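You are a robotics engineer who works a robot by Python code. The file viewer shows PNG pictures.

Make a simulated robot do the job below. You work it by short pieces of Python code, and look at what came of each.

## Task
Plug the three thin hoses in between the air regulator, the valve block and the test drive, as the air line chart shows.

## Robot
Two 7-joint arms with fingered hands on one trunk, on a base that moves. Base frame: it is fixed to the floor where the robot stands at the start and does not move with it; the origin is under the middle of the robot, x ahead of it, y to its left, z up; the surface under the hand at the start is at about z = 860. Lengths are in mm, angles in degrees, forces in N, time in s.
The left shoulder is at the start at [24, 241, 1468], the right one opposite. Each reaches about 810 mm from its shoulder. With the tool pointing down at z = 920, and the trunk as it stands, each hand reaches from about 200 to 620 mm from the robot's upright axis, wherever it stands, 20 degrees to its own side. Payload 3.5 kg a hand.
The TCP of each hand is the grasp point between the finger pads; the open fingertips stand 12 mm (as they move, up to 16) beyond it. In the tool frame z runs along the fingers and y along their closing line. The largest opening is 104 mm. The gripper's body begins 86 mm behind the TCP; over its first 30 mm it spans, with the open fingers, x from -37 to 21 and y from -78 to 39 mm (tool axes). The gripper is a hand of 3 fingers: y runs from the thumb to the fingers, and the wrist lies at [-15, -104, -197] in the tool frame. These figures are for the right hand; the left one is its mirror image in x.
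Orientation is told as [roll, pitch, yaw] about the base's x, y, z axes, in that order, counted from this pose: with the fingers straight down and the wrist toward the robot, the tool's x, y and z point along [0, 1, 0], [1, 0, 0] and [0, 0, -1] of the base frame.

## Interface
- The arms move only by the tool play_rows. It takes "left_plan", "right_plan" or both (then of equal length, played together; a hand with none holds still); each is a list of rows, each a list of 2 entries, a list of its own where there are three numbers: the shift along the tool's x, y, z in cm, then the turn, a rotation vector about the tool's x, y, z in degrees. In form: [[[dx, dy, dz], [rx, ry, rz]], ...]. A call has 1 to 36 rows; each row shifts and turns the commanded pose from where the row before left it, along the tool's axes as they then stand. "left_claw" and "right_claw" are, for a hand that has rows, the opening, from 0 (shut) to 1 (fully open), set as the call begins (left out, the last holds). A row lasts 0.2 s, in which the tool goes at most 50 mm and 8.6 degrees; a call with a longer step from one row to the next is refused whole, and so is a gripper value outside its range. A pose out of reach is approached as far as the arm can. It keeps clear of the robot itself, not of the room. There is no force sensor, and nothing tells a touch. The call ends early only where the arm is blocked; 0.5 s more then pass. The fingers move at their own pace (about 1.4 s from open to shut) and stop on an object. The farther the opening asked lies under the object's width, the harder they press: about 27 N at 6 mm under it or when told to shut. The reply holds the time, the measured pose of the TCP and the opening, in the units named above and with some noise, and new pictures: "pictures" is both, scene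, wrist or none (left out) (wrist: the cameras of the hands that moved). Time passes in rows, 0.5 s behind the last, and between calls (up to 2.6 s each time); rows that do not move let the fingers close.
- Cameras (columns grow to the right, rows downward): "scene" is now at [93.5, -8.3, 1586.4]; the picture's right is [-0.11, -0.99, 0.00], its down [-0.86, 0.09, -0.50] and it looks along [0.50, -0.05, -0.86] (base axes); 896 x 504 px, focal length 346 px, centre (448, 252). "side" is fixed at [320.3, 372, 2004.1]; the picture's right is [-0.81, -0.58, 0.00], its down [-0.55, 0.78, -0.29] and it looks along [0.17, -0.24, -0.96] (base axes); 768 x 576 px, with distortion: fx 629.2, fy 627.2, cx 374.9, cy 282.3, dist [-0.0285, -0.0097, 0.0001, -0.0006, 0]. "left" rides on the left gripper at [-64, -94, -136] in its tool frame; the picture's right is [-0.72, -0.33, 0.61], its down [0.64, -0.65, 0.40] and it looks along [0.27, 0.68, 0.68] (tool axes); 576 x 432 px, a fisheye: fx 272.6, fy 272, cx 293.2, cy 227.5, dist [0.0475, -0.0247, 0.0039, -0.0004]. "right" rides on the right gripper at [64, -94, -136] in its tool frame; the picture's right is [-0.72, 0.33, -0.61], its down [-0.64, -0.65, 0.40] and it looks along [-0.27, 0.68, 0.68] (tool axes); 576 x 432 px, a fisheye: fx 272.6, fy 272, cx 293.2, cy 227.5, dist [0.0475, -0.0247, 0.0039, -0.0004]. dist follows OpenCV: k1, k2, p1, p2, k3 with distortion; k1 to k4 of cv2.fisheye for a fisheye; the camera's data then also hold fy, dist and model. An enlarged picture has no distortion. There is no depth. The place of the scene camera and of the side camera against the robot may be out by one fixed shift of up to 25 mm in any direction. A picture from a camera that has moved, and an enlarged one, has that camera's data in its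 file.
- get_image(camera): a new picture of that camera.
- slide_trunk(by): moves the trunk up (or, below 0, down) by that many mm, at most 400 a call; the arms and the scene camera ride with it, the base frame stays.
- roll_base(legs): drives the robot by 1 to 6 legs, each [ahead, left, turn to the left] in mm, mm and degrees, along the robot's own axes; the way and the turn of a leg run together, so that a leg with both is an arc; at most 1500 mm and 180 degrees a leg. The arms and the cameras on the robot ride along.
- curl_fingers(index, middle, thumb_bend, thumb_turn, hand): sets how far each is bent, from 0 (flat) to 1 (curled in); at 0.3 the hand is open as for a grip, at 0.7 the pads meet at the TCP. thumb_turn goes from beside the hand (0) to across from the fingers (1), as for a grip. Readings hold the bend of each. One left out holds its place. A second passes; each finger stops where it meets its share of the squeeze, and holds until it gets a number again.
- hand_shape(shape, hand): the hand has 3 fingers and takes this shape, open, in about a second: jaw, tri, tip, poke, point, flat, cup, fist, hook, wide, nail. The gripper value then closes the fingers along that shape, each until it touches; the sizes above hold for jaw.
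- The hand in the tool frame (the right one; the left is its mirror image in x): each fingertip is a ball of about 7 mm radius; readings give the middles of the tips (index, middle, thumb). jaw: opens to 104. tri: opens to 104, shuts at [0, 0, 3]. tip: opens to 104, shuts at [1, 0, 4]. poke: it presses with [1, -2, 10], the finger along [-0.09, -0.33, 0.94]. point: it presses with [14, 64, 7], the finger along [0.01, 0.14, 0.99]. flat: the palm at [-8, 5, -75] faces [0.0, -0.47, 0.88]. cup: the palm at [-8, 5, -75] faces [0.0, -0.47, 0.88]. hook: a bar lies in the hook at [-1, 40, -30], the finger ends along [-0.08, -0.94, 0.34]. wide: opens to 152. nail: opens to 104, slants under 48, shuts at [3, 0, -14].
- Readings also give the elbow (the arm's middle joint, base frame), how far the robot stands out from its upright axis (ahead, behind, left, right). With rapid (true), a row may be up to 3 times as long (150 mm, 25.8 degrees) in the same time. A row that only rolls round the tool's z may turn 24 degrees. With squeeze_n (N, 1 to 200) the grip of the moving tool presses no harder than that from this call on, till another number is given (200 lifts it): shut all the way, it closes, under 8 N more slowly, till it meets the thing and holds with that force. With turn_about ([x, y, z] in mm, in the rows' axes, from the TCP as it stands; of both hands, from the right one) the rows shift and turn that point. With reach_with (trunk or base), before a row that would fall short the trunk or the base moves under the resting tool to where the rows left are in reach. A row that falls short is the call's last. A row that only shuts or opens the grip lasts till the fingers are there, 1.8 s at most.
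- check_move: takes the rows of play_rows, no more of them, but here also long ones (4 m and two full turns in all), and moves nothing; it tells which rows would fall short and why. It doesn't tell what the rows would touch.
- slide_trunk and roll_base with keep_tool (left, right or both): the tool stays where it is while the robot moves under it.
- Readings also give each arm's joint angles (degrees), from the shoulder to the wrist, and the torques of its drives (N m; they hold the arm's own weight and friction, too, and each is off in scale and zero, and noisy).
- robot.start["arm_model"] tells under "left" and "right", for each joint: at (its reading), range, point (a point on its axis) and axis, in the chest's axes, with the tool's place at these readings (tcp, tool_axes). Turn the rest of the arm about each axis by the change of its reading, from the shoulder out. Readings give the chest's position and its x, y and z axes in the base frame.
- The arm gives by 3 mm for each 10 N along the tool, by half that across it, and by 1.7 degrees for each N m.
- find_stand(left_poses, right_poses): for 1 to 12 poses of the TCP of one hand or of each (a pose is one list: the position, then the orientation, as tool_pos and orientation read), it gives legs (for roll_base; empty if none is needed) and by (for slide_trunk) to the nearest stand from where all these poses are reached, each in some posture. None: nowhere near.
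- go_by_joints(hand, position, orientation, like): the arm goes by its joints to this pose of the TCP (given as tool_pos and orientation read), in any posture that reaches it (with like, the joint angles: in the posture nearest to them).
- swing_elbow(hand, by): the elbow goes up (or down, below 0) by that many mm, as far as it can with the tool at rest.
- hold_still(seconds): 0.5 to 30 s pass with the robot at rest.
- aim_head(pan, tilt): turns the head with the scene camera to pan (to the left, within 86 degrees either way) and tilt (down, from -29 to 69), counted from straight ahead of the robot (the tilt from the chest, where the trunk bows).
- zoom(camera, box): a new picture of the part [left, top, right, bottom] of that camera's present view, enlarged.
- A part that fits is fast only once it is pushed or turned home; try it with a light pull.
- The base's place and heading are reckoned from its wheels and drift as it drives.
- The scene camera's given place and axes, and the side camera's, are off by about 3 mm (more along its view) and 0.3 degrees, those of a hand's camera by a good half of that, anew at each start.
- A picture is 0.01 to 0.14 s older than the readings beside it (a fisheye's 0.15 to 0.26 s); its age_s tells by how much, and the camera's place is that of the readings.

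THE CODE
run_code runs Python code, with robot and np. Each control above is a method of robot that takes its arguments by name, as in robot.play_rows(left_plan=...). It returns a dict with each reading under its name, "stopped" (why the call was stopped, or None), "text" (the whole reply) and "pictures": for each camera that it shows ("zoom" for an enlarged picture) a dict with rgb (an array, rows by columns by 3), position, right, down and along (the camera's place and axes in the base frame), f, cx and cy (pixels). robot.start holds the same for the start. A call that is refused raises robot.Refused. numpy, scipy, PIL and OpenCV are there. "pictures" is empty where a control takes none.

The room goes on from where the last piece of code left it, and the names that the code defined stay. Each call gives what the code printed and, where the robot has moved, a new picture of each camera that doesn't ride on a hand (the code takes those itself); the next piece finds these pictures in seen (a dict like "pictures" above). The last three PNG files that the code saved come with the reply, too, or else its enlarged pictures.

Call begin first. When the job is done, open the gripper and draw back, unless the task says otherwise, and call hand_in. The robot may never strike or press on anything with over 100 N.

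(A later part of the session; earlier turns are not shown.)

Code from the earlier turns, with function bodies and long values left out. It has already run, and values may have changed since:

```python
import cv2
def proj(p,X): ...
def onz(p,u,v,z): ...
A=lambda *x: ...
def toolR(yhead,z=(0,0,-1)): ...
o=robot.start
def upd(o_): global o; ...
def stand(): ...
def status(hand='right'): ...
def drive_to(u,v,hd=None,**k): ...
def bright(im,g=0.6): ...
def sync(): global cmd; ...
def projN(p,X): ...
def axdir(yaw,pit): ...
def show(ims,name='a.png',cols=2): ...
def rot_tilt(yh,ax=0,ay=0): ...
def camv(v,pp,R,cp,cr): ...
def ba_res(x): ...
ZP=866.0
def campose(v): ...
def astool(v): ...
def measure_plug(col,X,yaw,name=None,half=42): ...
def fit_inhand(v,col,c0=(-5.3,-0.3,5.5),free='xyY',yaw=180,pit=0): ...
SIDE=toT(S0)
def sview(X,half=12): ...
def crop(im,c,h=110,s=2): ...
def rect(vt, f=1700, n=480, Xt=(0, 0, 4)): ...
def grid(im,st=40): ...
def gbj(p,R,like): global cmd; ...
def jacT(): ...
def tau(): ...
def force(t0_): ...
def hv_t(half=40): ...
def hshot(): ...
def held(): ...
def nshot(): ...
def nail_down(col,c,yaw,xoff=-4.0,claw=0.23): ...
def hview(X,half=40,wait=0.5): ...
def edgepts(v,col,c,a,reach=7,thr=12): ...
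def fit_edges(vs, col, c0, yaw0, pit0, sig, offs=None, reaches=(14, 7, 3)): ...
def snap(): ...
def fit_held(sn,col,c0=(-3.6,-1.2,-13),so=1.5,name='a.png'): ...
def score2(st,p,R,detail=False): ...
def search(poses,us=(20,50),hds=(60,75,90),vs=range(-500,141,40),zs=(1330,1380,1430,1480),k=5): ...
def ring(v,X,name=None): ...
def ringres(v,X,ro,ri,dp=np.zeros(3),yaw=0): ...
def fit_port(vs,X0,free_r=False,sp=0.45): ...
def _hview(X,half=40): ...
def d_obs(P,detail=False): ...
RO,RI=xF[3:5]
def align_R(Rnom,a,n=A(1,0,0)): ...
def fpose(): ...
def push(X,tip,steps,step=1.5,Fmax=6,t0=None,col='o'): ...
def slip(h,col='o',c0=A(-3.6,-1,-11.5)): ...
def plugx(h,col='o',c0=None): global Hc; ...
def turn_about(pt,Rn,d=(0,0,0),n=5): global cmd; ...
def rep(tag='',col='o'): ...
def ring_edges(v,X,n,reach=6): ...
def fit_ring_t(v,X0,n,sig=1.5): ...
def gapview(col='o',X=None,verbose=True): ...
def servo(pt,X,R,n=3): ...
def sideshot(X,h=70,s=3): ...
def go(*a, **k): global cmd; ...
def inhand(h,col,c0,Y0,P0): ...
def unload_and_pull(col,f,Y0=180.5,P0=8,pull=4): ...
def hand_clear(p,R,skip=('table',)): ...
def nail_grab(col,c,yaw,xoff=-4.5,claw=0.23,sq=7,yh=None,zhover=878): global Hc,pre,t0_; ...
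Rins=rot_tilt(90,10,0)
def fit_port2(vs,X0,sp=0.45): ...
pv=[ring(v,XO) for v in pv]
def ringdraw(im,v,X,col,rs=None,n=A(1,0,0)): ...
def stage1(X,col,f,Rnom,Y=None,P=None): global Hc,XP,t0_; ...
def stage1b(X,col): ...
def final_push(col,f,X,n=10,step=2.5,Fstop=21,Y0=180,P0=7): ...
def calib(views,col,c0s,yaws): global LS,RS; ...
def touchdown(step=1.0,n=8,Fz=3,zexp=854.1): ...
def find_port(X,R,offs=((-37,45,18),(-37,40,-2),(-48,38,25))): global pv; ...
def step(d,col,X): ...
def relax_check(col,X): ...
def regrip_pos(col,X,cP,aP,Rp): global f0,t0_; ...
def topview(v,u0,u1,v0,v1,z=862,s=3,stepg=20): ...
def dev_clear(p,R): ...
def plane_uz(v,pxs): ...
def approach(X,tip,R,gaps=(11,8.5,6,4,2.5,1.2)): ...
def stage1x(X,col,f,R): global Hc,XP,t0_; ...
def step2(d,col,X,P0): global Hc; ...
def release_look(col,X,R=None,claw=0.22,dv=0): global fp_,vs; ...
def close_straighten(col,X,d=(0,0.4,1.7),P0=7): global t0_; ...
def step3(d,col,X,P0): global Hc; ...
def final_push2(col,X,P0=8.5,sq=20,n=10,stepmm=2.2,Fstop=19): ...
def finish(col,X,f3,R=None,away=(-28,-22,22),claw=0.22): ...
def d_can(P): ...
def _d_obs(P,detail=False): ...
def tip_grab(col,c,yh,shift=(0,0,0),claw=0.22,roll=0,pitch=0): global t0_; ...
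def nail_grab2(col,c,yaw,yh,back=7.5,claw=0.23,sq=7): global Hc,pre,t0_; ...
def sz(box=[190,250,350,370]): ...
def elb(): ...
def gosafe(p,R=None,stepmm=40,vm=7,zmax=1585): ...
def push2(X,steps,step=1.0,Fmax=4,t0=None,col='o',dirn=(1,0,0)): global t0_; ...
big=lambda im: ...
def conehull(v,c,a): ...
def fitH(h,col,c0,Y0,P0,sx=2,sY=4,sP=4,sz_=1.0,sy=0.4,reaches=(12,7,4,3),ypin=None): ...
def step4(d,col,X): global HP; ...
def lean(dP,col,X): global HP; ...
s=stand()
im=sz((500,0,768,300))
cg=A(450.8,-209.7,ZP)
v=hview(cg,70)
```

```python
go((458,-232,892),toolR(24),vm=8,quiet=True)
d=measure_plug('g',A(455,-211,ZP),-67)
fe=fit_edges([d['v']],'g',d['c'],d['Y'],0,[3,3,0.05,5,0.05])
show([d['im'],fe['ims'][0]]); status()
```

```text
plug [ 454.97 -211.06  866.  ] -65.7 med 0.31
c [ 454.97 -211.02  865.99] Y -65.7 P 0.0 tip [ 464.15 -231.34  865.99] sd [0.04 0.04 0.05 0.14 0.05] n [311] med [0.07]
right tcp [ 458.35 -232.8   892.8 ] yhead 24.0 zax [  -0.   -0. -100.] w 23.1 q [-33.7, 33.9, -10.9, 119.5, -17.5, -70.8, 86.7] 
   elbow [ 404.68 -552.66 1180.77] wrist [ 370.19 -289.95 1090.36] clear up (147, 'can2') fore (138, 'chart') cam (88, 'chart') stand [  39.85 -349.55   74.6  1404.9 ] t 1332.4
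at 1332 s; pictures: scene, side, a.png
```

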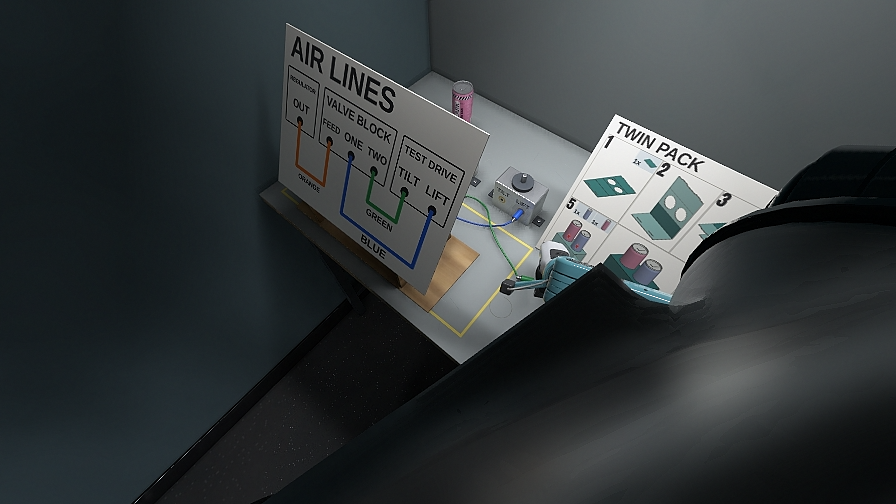

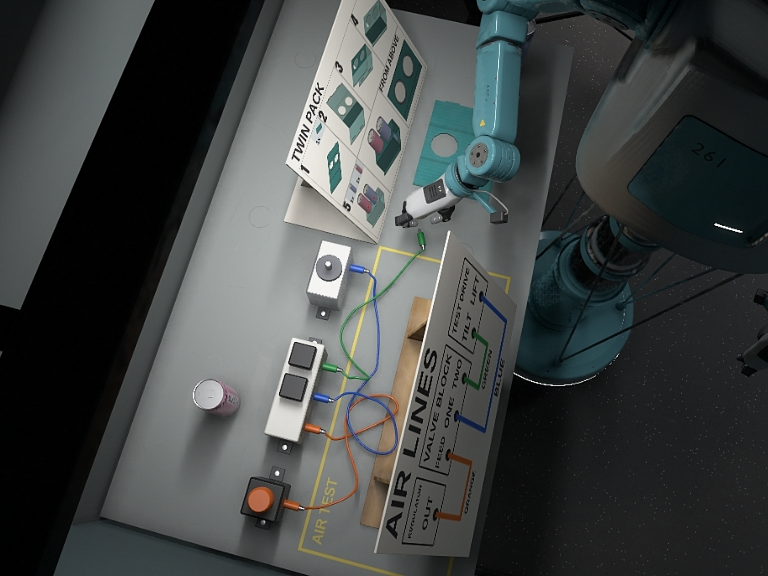

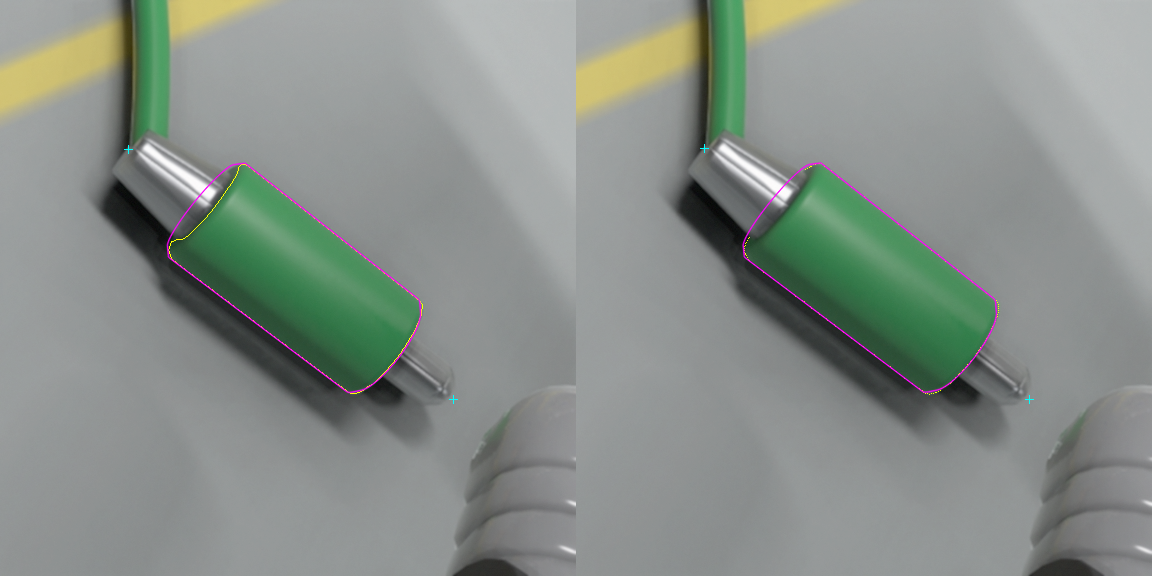

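```python
go((452,-208,890),toolR(24.3),vm=8,quiet=True)
f=nail_grab2('g',fe['c'],fe['Y'],yh=fe['Y']+90)
h=nshot(); f2=fitH(h,'g',f['c'],f['Y'],f['P']); print(f2['c'],'Y %.1f P %.1f'%(f2['Y'],f2['P']),'tip',f2['tip'],'pp',f2['pp'],f2['med'],f2['n'])
```

```text
c [-4.39 -1.25 -4.33] Y 179.8 P -0.1 tip [-26.69  -1.17  -4.36] sd [0.13 0.16 0.21 0.25 0.29] n [256] med [0.17]
corr [-0.66 -0.18  0.  ]
  857.0 [ 454.27 -206.09  859.3 ] [-0.74  0.27  0.03]
  856.0 [ 453.02 -207.64  857.2 ] [ 0.01  0.54 -0.03]
  855.0 [ 453.95 -207.47  857.1 ] [0.13 0.01 0.14]
  854.0 [ 454.95 -207.65  854.5 ] [-0.14  1.1  -1.02]
  853.0 [ 453.65 -208.21  854.5 ] [ 0.14  0.2  -0.57]
  852.0 [ 454.05 -209.12  853.2 ] [0.35 0.58 0.88]
  851.0 [ 453.92 -209.18  852.7 ] [0.21 0.64 2.05]
  850.0 [ 454.35 -208.91  852.9 ] [0.98 0.67 4.4 ]
c [ -4.24  -0.22 -13.49] Y 179.6 P -0.0 tip [-26.54  -0.08 -13.49] sd [0.12 0.17 0.23 0.26 0.29] n [257] med [0.09]
right tcp [ 454.35 -208.91  852.9 ] yhead 24.0 zax [   0.    0. -100.] w 24.2 q [-25.9, 29.6, -15.5, 108.3, -20.6, -67.1, 87.4] 
   elbow [ 390.44 -522.91 1155.47] wrist [ 364.53 -265.05 1049.52] clear up (136, 'can2') fore (116, 'chart') cam (61, 'prop') stand [  39.85 -349.55   74.6  1405.1 ] t 1342.6
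10.0 [[4.0, 10.3, -14.8], [-9.0, -3.2, -58.2], [3.7, -12.2, -16.1]]
9.1 [[3.8, 11.1, -14.4], [-9.0, -3.2, -58.2], [3.7, -12.2, -16.1]]
c [ -4.15  -0.41 -13.36] Y 178.3 P -0.3 tip [-26.44   0.24 -13.49] sd [0.19 0.28 0.35 1.12 1.46] n [178] med [0.14]
[ -4.16  -0.37 -13.32] Y 178.5 P -0.5 tip [-26.45   0.22 -13.52] pp [  3.75  -0.58 -13.25] [0.16] [177]
at 1346 s; pictures: scene, side, a.png
```

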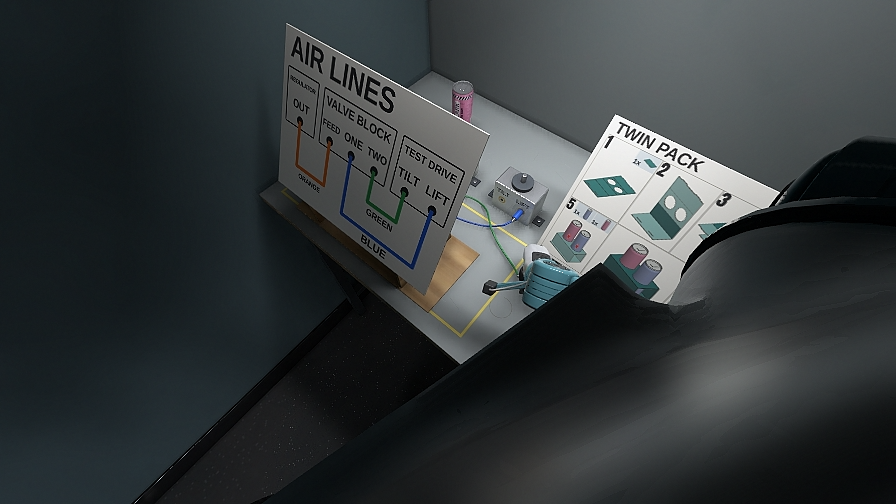

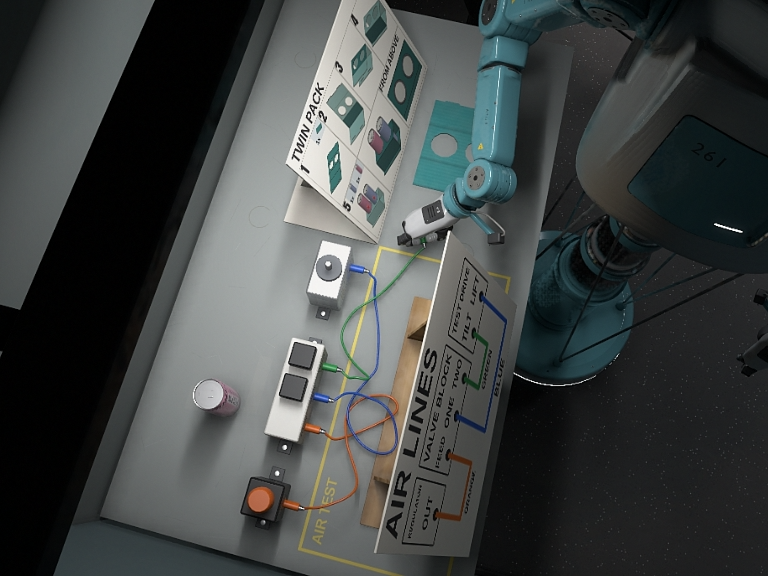

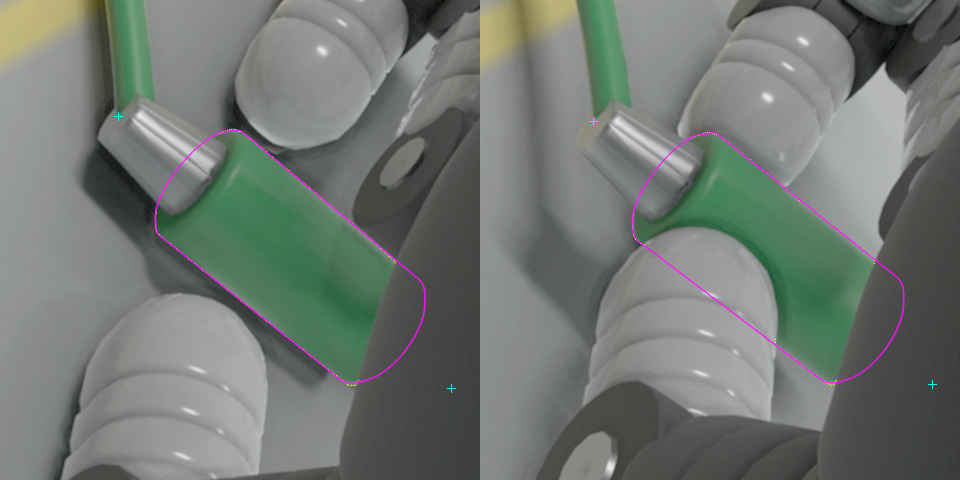

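```python
Hg=(f2['c'].copy(),f2['Y'],f2['P'])
def chk():
    global Hg
    upd(robot.hold_still(seconds=0.5)); h=nshot(); f=fitH(h,'g',Hg[0],Hg[1],Hg[2]); Hg=(f['c'].copy(),f['Y'],f['P'])
    print('inhand',f['c'],'Y %.1f P %.1f'%(f['Y'],f['P']),'tip',f['tip'],'pp',f['pp'],f['med'],f['n'],'w',o['right_gripper_width']); return f
ims=[]
for p,y in [((455,-203,895),35),((462,-185,912),60),((475,-155,925),82)]:
    go(p,toolR(y),vm=7,wm=3,quiet=True); status(); ims.append(bright(chk()['ims'][0],0.65))
show(ims,cols=3)
```

```text
right tcp [ 455.09 -204.26  895.2 ] yhead 34.9 zax [   0.   -1. -100.] w 8.6 q [-30.1, 37.8, -13.8, 118.5, -14.2, -66.2, 80.1] 
   elbow [ 425.07 -537.84 1183.16] wrist [ 377.7  -277.16 1092.75] clear up (157, 'can2') fore (126, 'chart') cam (79, 'chart') stand [  39.85 -349.55   74.6  1405.1 ] t 1347.8
inhand [ -4.42  -0.67 -12.77] Y 177.3 P 1.5 tip [-26.69   0.39 -12.18] pp [  2.6   -1.01 -12.96] [0.33] [156] w 8.6
right tcp [ 464.19 -185.06  911.4 ] yhead 60.0 zax [   0.   -0. -100.] w 8.5 q [-30.7, 54.0, -15.5, 119.0, -3.5, -49.1, 69.5] 
   elbow [ 491.45 -525.7  1234.03] wrist [ 423.65 -284.   1110.08] clear up (162, 'twinB') fore (141, 'chart') cam (110, 'chart') stand [  39.85 -349.55   74.6  1404.7 ] t 1350.6
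inhand [ -4.24  -1.33 -13.54] Y 178.1 P 0.5 tip [-26.53  -0.59 -13.34] pp [  2.55  -1.56 -13.6 ] [0.26] [64] w 8.5
right tcp [ 477.33 -155.19  925.8 ] yhead 82.0 zax [   0.   -0. -100.] w 8.7 q [-20.3, 68.1, -24.8, 113.4, 12.1, -31.3, 54.1] 
   elbow [ 539.97 -484.68 1279.72] wrist [ 476.9  -261.37 1123.07] clear up (153, 'twinB') fore (128, 'twinF') cam (124, 'chart') stand [  39.85 -349.55   74.6  1404.7 ] t 1353.4
inhand [ -3.69  -1.98 -13.71] Y 180.1 P 0.4 tip [-25.99  -2.02 -13.56] pp [  3.35  -1.97 -13.76] [0.16] [60] w 8.7
at 1354 s; pictures: scene, side, a.png
```

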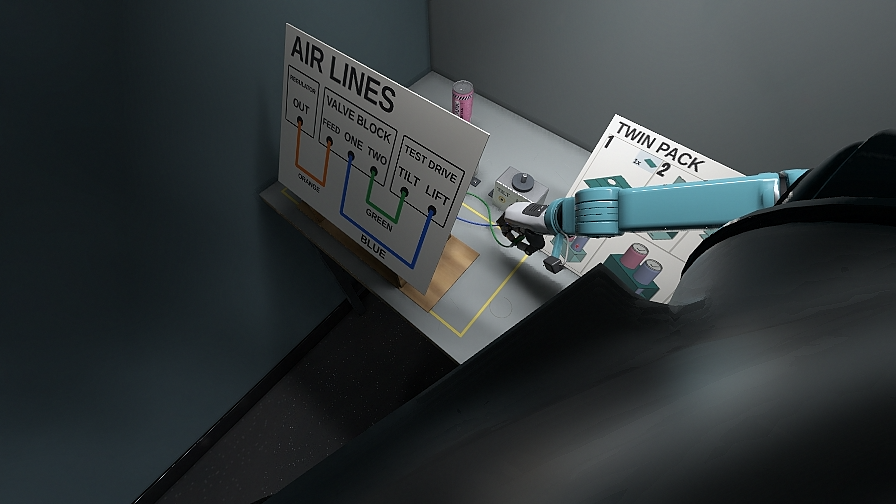

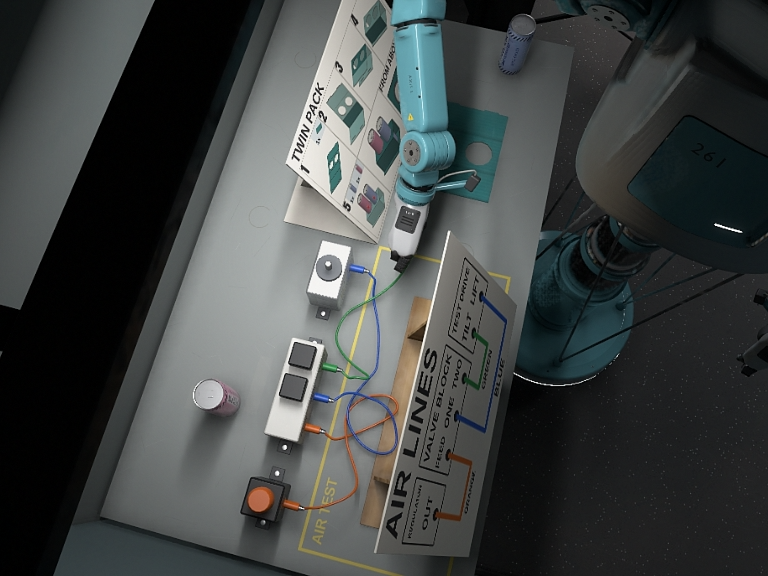

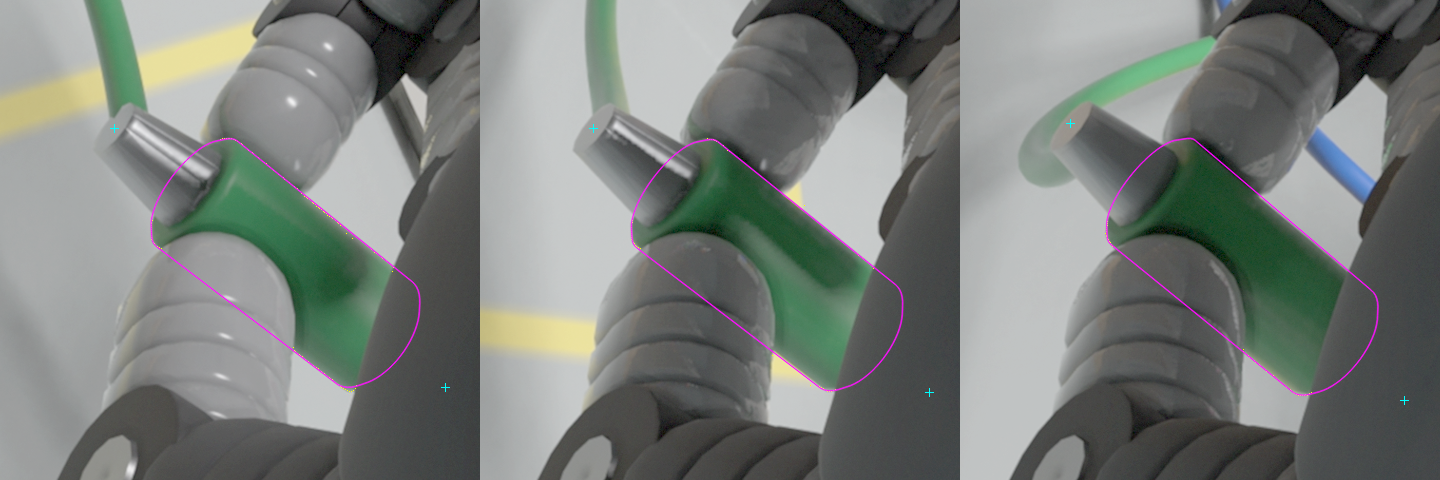

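```python
ims=[]
for p,R in [((490,-105,930),rot_tilt(90,4,0)),((505,-55,925),rot_tilt(90,8,0))]:
    print(hand_clear(A(*p),R)[:2],dev_clear(A(*p),R)[:2])
    go(p,R,vm=7,wm=3,quiet=True); status(); ims.append(bright(chk()['ims'][0],0.65))
ims.append(cv2.resize(sz((295,240,435,380)),(480,480)))
show(ims,cols=3)
```

```text
(63.0, 'rib') (59.3, 'drive')
right tcp [ 491.26 -106.53  930.5 ] yhead 90.0 zax [  -0.   -7. -100.] w 8.8 q [4.9, 68.0, -41.1, 104.2, 39.5, -32.1, 27.6] 
   elbow [ 550.77 -434.79 1275.42] wrist [ 506.49 -196.6  1135.13] clear up (142, 'twinB') fore (101, 'chart') cam (92, 'prop') stand [  39.85 -349.55   74.6  1404.7 ] t 1356.1
inhand [ -3.87  -1.62 -13.36] Y 178.4 P 0.1 tip [-26.16  -1.01 -13.33] pp [  3.25  -1.82 -13.37] [0.18] [87] w 8.8
(64.1, 'rib') (44.2, 'drive')
right tcp [505.76 -55.3  925.6 ] yhead 90.0 zax [ -0. -14. -99.] w 8.8 q [19.3, 59.3, -45.5, 91.8, 51.3, -40.9, 13.2] 
   elbow [ 539.17 -387.57 1247.29] wrist [ 521.78 -131.64 1135.14] clear up (131, 'twinB') fore (84, 'chart') cam (61, 'prop') stand [  39.85 -349.55   74.6  1404.7 ] t 1358.7
inhand [ -3.87  -1.58 -13.21] Y 178.2 P 0.2 tip [-26.16  -0.9  -13.12] pp [  3.25  -1.8  -13.24] [0.3] [89] w 8.8
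at 1359 s; pictures: scene, side, a.png
```

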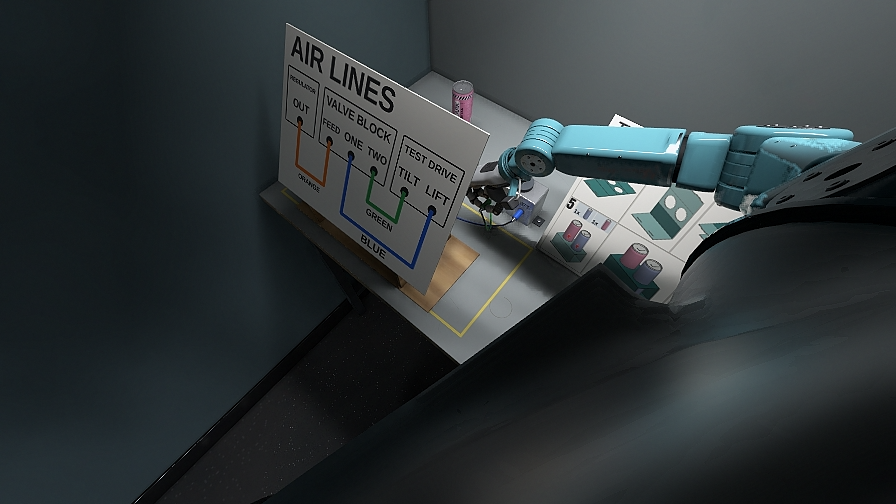

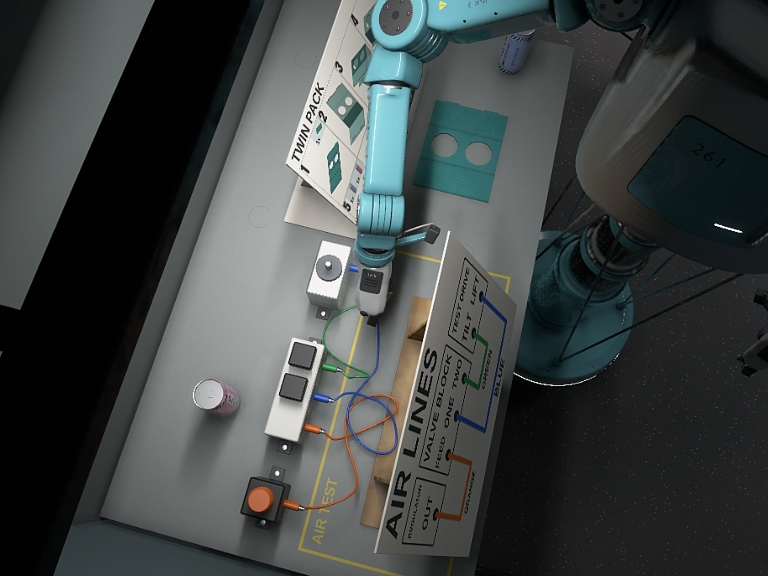

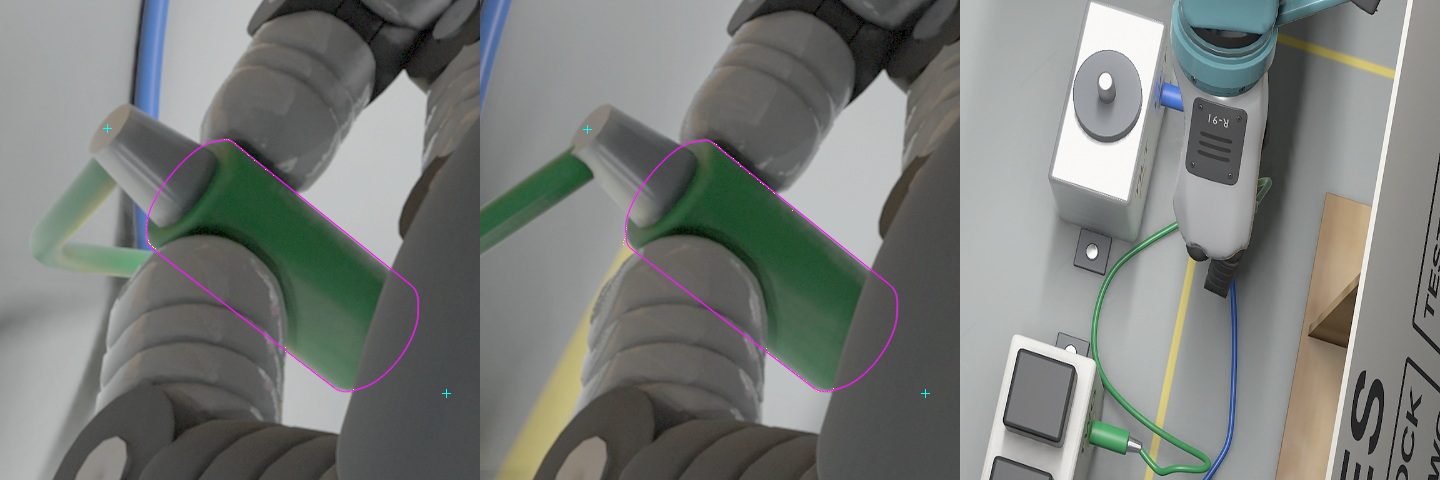

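```python
XT=A(571,-57,899.7)
go(XT+A(-38,45,24),Rins,vm=7,wm=3,quiet=True)
v=hview(XT,75)
show([bright(v['rgb'],0.65)]); status()
```

```text
right tcp [533.12 -12.94 923.4 ] yhead 90.1 zax [  0. -17. -98.] w 8.0 q [29.2, 52.2, -46.8, 77.2, 59.1, -45.2, 0.5] 
   elbow [ 526.97 -343.34 1235.46] wrist [ 549.27  -82.31 1136.74] clear up (133, 'twinB') fore (93, 'twinF') cam (67, 'rib') stand [  39.85 -349.55   74.6  1404.7 ] t 1361.7
at 1362 s; pictures: scene, side, a.png
```

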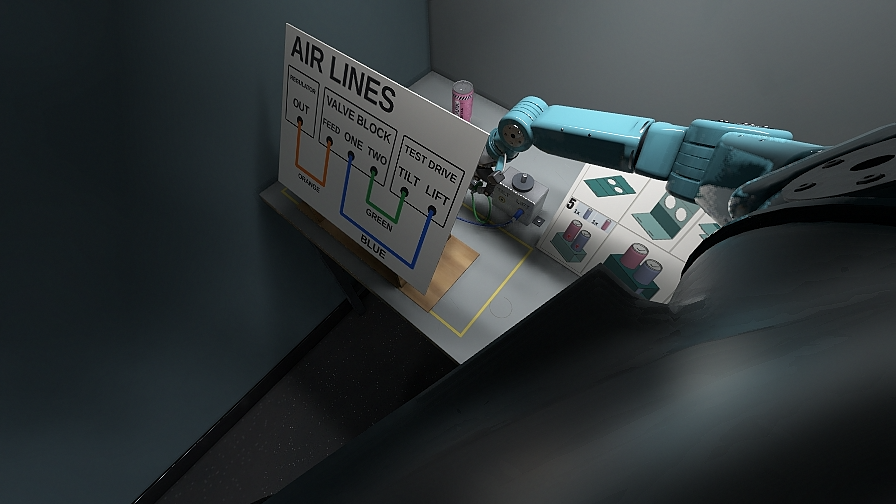

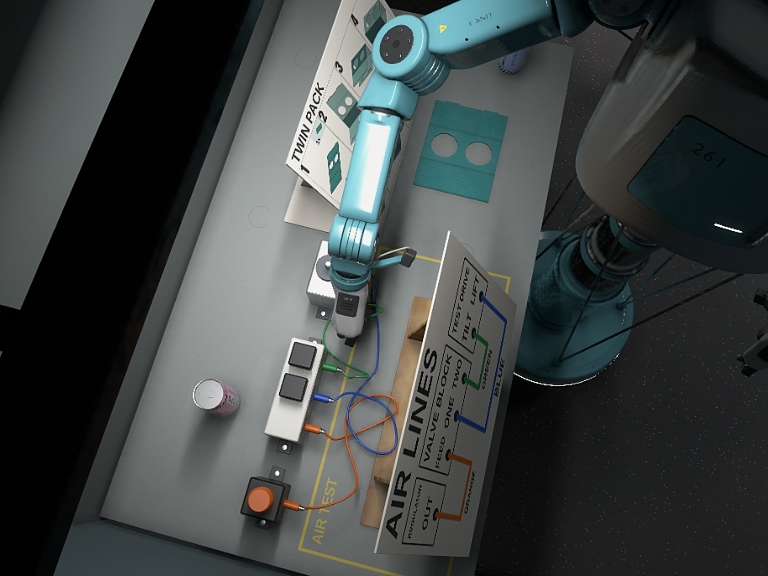

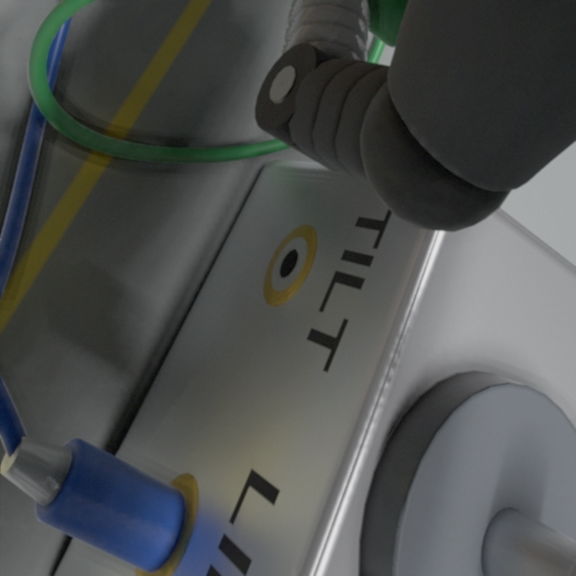

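```python
XT,ims=fit_port2([ring(hview(XT,40),XT)],XT)
XT,ims=find_port(XT,Rins,offs=((-38,45,24),(-38,42,14),(-52,42,22),(-41,50,42)))
f=chk()
show(ims+[bright(f['ims'][0],0.65)],cols=5); status()
```

```text
port [571.2  -60.39 899.59] r [9.2  6.21] dp [ 0.   -0.    0.13]
port [572.37 -60.22 899.28] r [9.04 6.21] dp [ 0.04 -0.48  0.05  0.38  0.12  0.4  -0.69 -0.11 -0.17  0.27  0.47  0.25]
inhand [ -4.28  -1.27 -13.46] Y 179.2 P -2.9 tip [-26.55  -0.97 -14.58] pp [  3.1   -1.37 -13.08] [0.17] [51] w 8.7
right tcp [530.86 -12.38 940.7 ] yhead 90.1 zax [  0. -17. -98.] w 8.7 q [30.4, 54.1, -47.9, 80.3, 59.2, -46.5, 3.0] 
   elbow [ 531.81 -344.76 1245.74] wrist [ 545.82  -80.77 1153.51] clear up (135, 'twinB') fore (88, 'chart') cam (68, 'rib') stand [  39.85 -349.55   74.6  1406.4 ] t 1368.7
at 1369 s; pictures: scene, side
```

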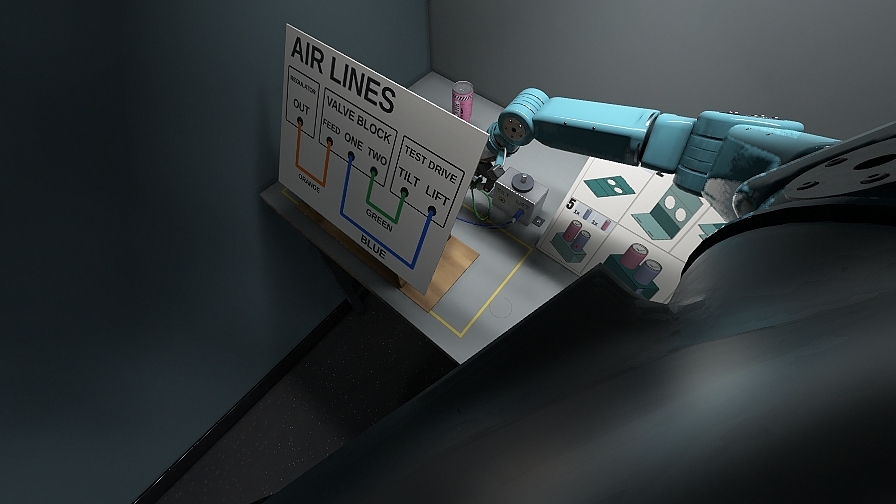

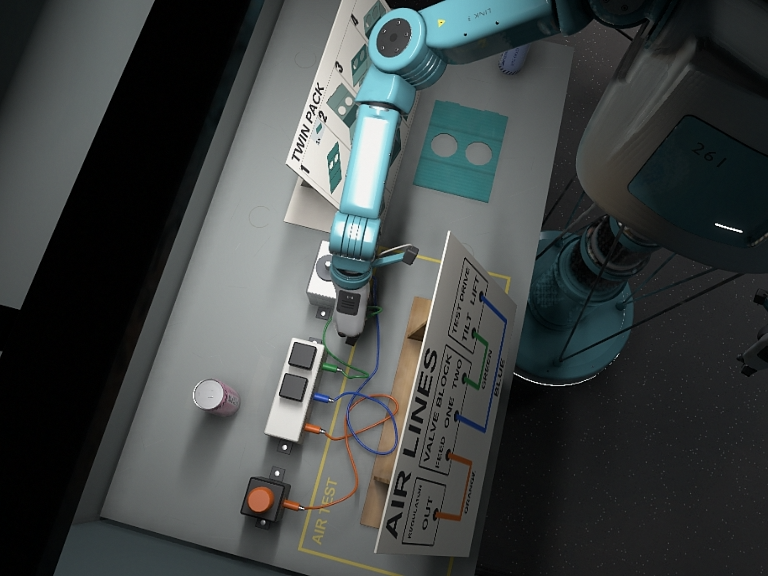

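```python
ims2=[]
for v in pv:
    im=bright(v['rgb'],0.6).copy()
    for q in v['outer'].astype(int): im[q[1],q[0]]=(255,0,0)
    if v['inner'] is not None:
        for q in v['inner'].astype(int): im[q[1],q[0]]=(0,255,255)
    ims2.append(crop(im,projN(v,XT),130,1.3))
show(ims+ims2,cols=4); print(RO,RI)
```

```text
9.244282463772743 6.205365079273483
at 1369 s; pictures: a.png
```

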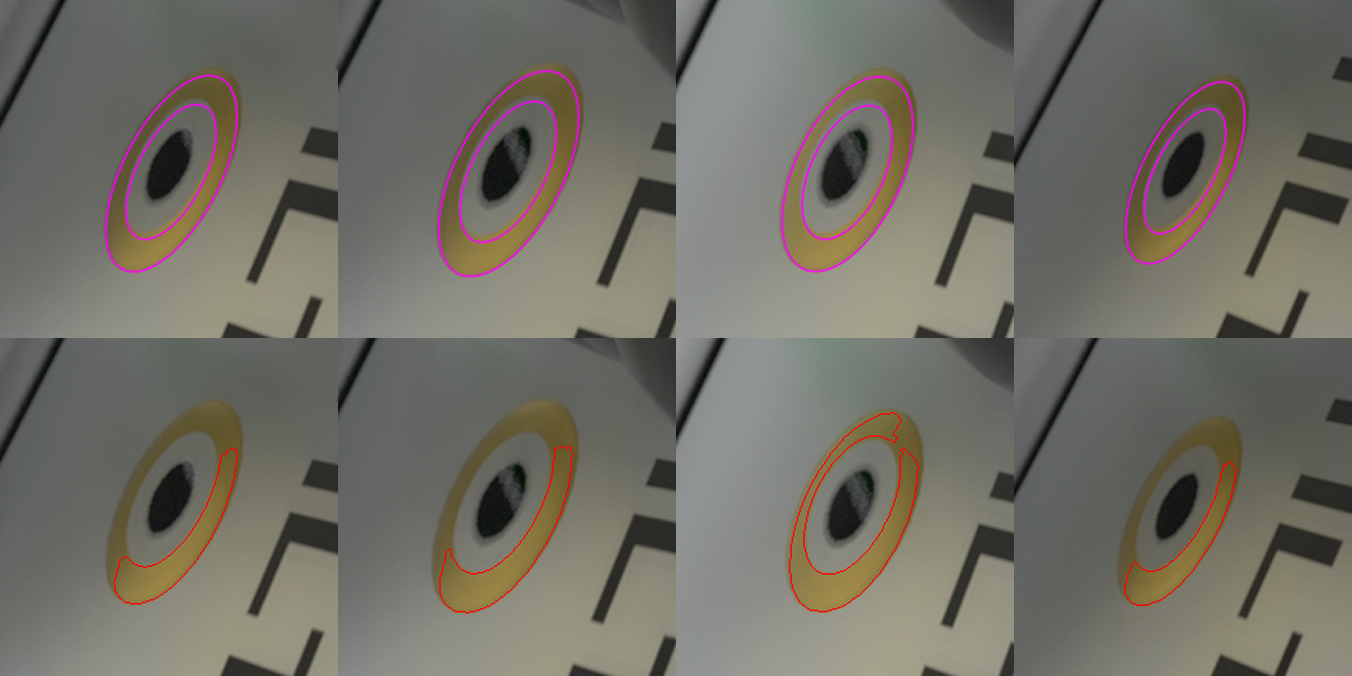

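```python
def ring(v,X,name=None):
    im=np.asarray(v['rgb']).astype(np.float32); g=lambda a:cv2.GaussianBlur(a,(0,0),1.0)
    D=g(0.5*(im[...,0]+im[...,1])-im[...,2])/g(im.sum(2)+10)
    c=projN(v,A(*X)); sc=v['f']/np.linalg.norm(A(*X)-v['position']); yy,xx=np.mgrid[:D.shape[0],:D.shape[1]]
    near=np.hypot(xx-c[0],yy-c[1])<13*sc; bg=np.median(D[near]); pk=np.percentile(D[near],93)
    m=((D>(bg+pk)/2)&near).astype(np.uint8); cs,hh=cv2.findContours(m,cv2.RETR_CCOMP,cv2.CHAIN_APPROX_NONE)
    i=max(range(len(cs)),key=lambda k:cv2.contourArea(cs[k])); outer=cs[i][:,0].astype(float); j=hh[0][i][2]
    inner=None
    if j>=0:
        ch=[k for k in range(len(cs)) if hh[0][k][3]==i]; inner=cs[max(ch,key=lambda k:cv2.contourArea(cs[k]))][:,0].astype(float)
    v['outer'],v['inner']=outer,inner; return v
pv=[ring(v,XT) for v in pv]
XT,ims=fit_port2(pv,XT)
ims2=[]
for v in pv:
    im=bright(v['rgb'],0.6).copy()
    for q in v['outer'].astype(int): im[q[1],q[0]]=(255,0,0)
    if v['inner'] is not None:
        for q in v['inner'].astype(int): im[q[1],q[0]]=(0,255,255)
    ims2.append(crop(im,projN(v,XT),130,1.3))
show(ims+ims2,cols=4)
```

```text
port [571.99 -59.96 899.72] r [9.25 6.19] dp [-0.03 -0.5  -0.03  0.35  0.12  0.27 -0.5  -0.08 -0.45  0.18  0.47  0.18]
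at 1369 s; pictures: a.png
```

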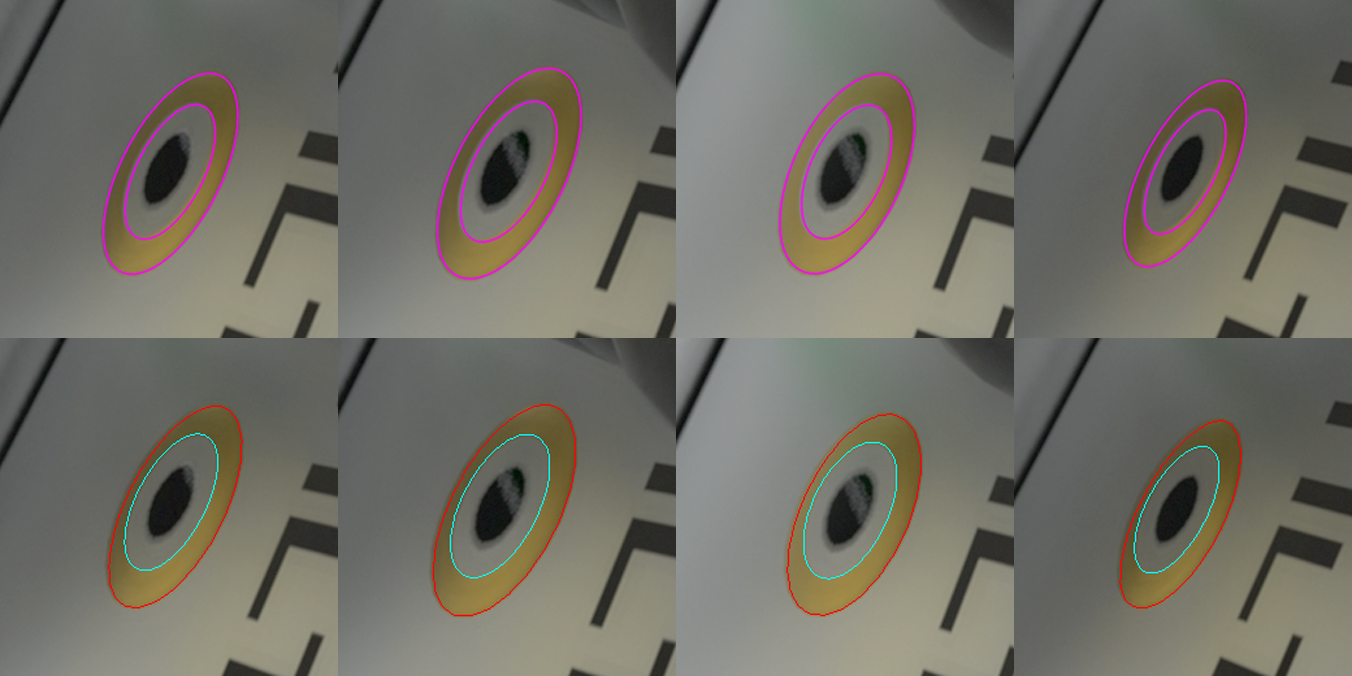

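```python
go((528,-45,915),Rins,vm=7,quiet=True)
tgt=XT-Rins@A(-26.4,-0.9,-13.4)-A(12,0,0); print(tgt)
go(tgt,Rins,vm=5,quiet=True,hold=2)
upd(robot.hold_still(seconds=0.5)); h=nshot()
fb=fitH(h,'g',A(-4.2,-1.0,-13.2),178.8,0,sY=2,sP=3); print(fb['c'],'Y %.1f P %.1f'%(fb['Y'],fb['P']),'tip',fb['tip'],'pp',fb['pp'],fb['med'],fb['n'],o['right_gripper_width'],o['right_fingertips'])
f1=fit_edges([dict(h)],'g',A(-4.2,-1.0,-13.0),179,-0.5,[2,.5,.5,1.5,3],reaches=(7,5,3))
show([bright(fb['ims'][0],0.6),bright(f1['ims'][0],0.6),cv2.resize(sz((305,240,405,340)),(480,480))],cols=3); status()
```

```text
[533.59 -61.4  886.37]
[ -3.7   -2.26 -13.28] Y 179.0 P 0.0 tip [-26.    -1.88 -13.27] pp [  3.6   -2.39 -13.28] [0.31] [85] 7.8 [[3.9, 9.1, -14.0], [-9.0, -3.2, -58.2], [3.3, -14.2, -15.0]]
c [ -4.06  -1.68 -12.5 ] Y 179.7 P -0.7 tip [-26.36  -1.58 -12.75] sd [0.18 0.25 0.34 0.8  1.09] n [89] med [0.25]
right tcp [534.52 -62.75 887.4 ] yhead 90.1 zax [  0. -17. -98.] w 7.8 q [21.4, 56.0, -48.4, 79.1, 59.1, -36.4, 1.5] 
   elbow [ 530.06 -374.6  1237.45] wrist [ 550.11 -131.45 1100.1 ] clear up (132, 'twinB') fore (65, 'twinF') cam (58, 'prop') stand [  39.85 -349.55   74.6  1406.4 ] t 1373.2
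at 1373 s; pictures: scene, side, a.png
```

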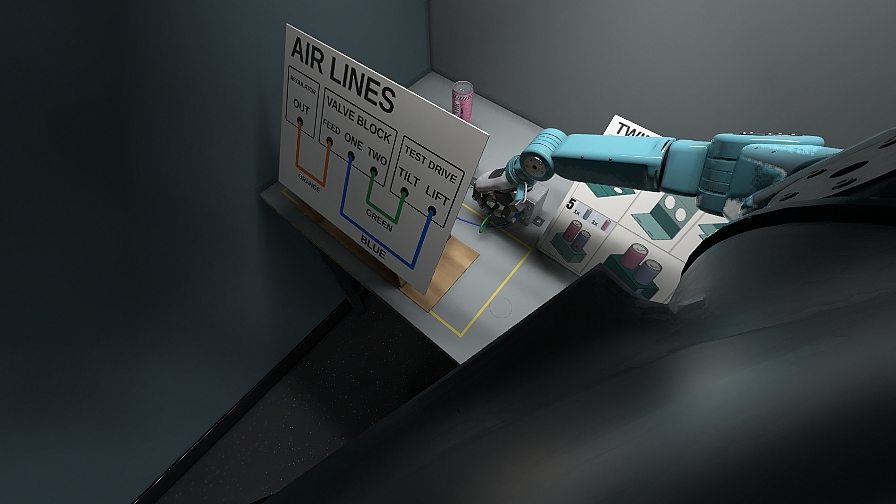

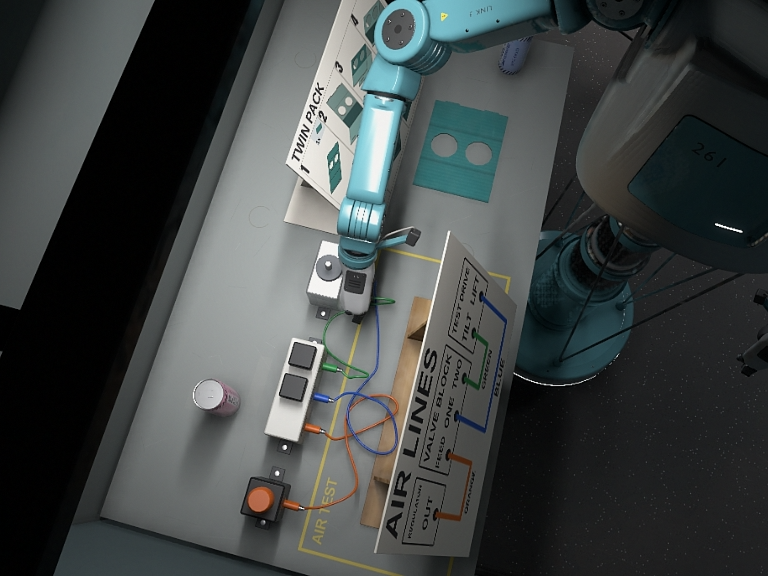

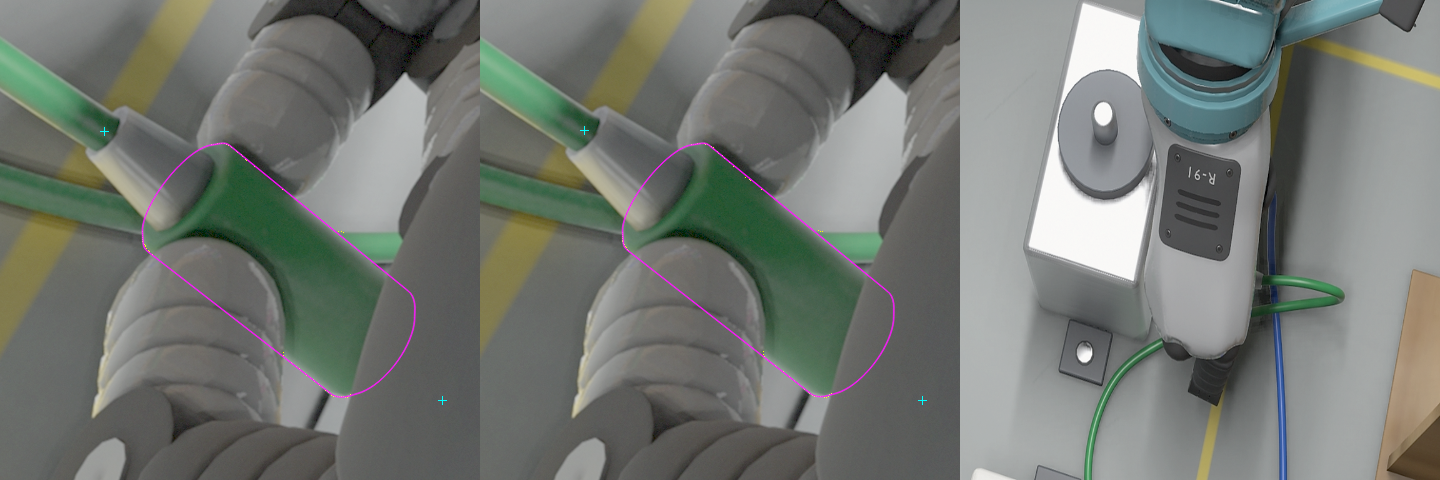

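```python
XP=XT; HP=(fb['c'].copy(),179.2,-0.2); out=[]
RT_=align_R(Rins,axdir(179.2,0))
approach(XT,A(-26.05,-1.8,-13.15),RT_,gaps=(10,8,6.5,5,3.5,2.4))
t0_=tau()
fs=[step4((0,0,0),'g',XT) for k in range(3)]
print(np.mean([f['tw'] for f in fs],0)); show(out[-2:]); status()
```

```text
gap 10 tip err [ 2.37 -0.82  1.57] bias [ 1.4  -0.58  1.1 ] F [-0. -0. -0.]
gap 8 tip err [ 0.1  -0.73  0.65] bias [ 1.44 -0.87  1.36] F [ 0.14 -0.07 -0.12]
gap 6.5 tip err [ 0.42  1.01 -0.84] bias [ 1.61 -0.46  1.02] F [ 0.23  0.28 -0.47]
gap 5 tip err [-0.1   0.2  -0.27] bias [ 1.56 -0.38  0.92] F [ 0.5  -0.44  0.32]
gap 3.5 tip err [ 0.9  -1.06 -1.58] bias [ 1.92 -0.81  0.28] F [ 0.28 -0.12 -0.13]
gap 2.4 tip err [-0.46 -0.25  0.02] bias [ 1.74 -0.9   0.29] F [ 0.03  0.17 -0.6 ]
tip [-2.8   0.65 -0.06] F [ 0.13 -0.47  0.91] c [ -3.8   -1.32 -12.87] Y 178.9 P -0.9 zp -12.8 dir [0.3 0.7] med [0.27] [82] w 7.9
tip [-2.89  0.54  0.15] F [ 0.16 -0.49  0.62] c [ -3.72  -1.35 -12.95] Y 179.3 P -1.2 zp -12.8 dir [0. 1.] med [0.2] [65] w 7.9
tip [-2.77  0.65 -0.05] F [ 0.06 -0.31  0.39] c [ -3.84  -1.25 -12.78] Y 179.1 P -1.2 zp -12.6 dir [0.2 1. ] med [0.24] [95] w 7.9
[-2.82  0.61  0.01]
right tcp [543.48 -60.13 886.8 ] yhead 89.0 zax [ -0. -17. -98.] w 7.9 q [22.0, 55.5, -48.3, 77.2, 60.1, -36.3, 0.7] 
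   elbow [ 529.17 -371.74 1236.41] wrist [ 556.03 -129.52 1098.6 ] clear up (132, 'twinB') fore (60, 'twinF') cam (63, 'prop') stand [  39.85 -349.55   74.6  1406.4 ] t 1382.3
at 1382 s; pictures: scene, side, a.png
```

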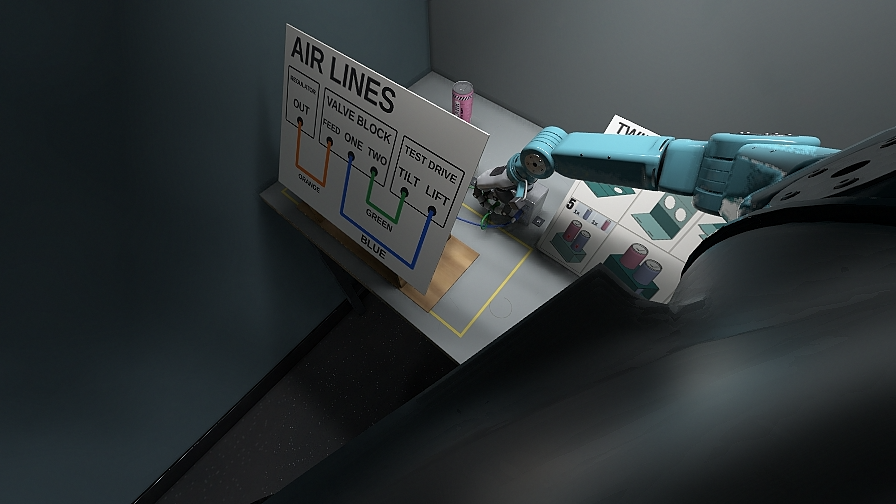

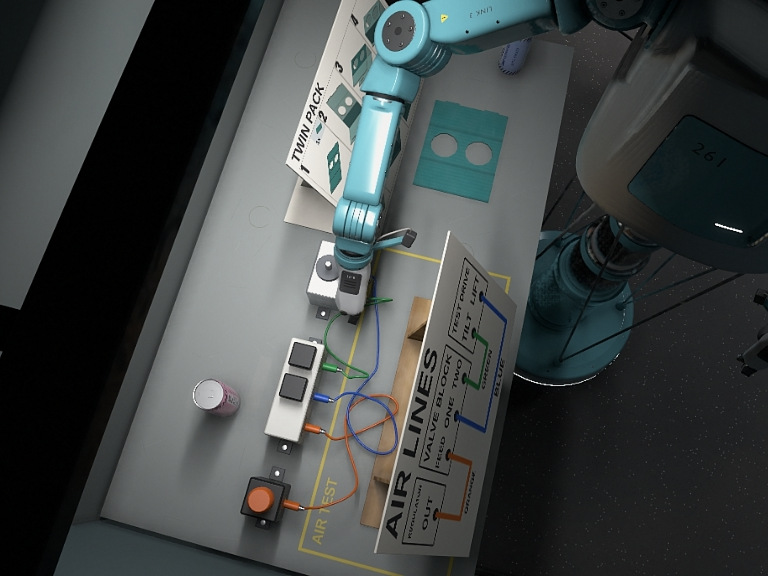

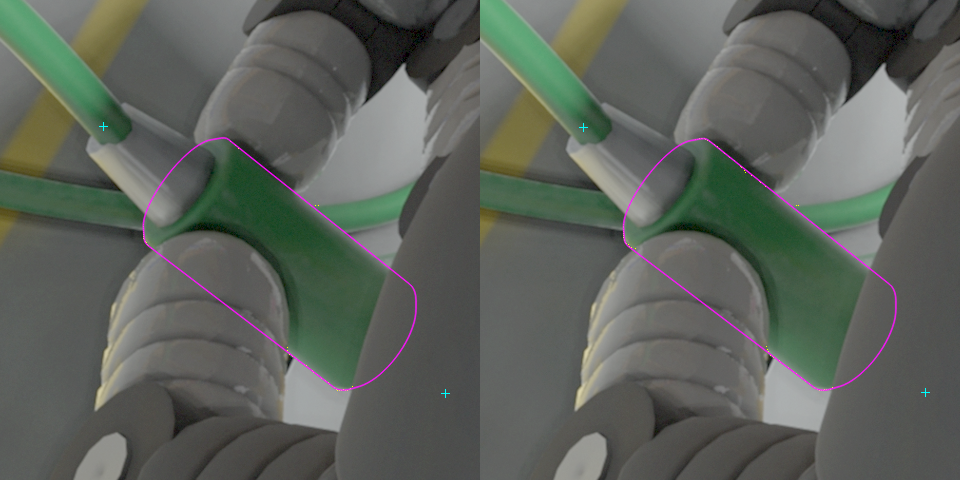

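```python
out=[]
go(d=(0,-0.5,0),vm=2,quiet=True,hold=1)
t0_,r_=push2(XT,8,1.3,3.2,t0=t0_,col='g')
show(out[-4:],cols=4); status()
```

```text
tip [-1.41  0.16  0.01] F [ 0.09 -0.82  1.26] c [ -3.87  -1.19 -12.69] Y 179.2 P -1.2 zp -12.5 dir [-0.  1.] med [0.29] [106] w 7.9
tip [ 0.15  0.45 -0.13] F [-0.13 -0.39  0.53] c [ -3.88  -1.47 -12.41] Y 179.9 P -1.5 zp -12.2 dir [-0.6  1.5] med [0.17] [69] w 7.9
tip [ 0.77 -0.01  0.47] F [-1.55  0.2  -0.1 ] c [ -3.75  -1.24 -12.09] Y 179.9 P -1.5 zp -11.9 dir [-0.6  1.5] med [0.38] [115] w 7.9
tip [ 0.84  0.3  -0.28] F [-2.52  0.39  0.16] c [ -3.54  -1.15 -11.97] Y 179.7 P -1.0 zp -11.8 dir [-0.5  1. ] med [0.37] [124] w 7.9
tip [ 2.09  0.74 -0.54] F [-3.64  0.27  0.5 ] c [ -3.51  -1.3  -12.01] Y 179.8 P -2.2 zp -11.8 dir [-0.4  2.2] med [0.28] [144] w 7.8
right tcp [548.09 -60.42 885.9 ] yhead 89.0 zax [ -0. -17. -98.] w 7.8 q [22.3, 55.7, -48.2, 76.3, 61.6, -36.1, -1.1] 
   elbow [ 529.55 -371.26 1237.81] wrist [ 561.4  -129.78 1099.79] clear up (132, 'twinB') fore (56, 'twinF') cam (67, 'prop') stand [  39.85 -349.55   74.6  1406.4 ] t 1387.9
at 1388 s; pictures: scene, side, a.png
```

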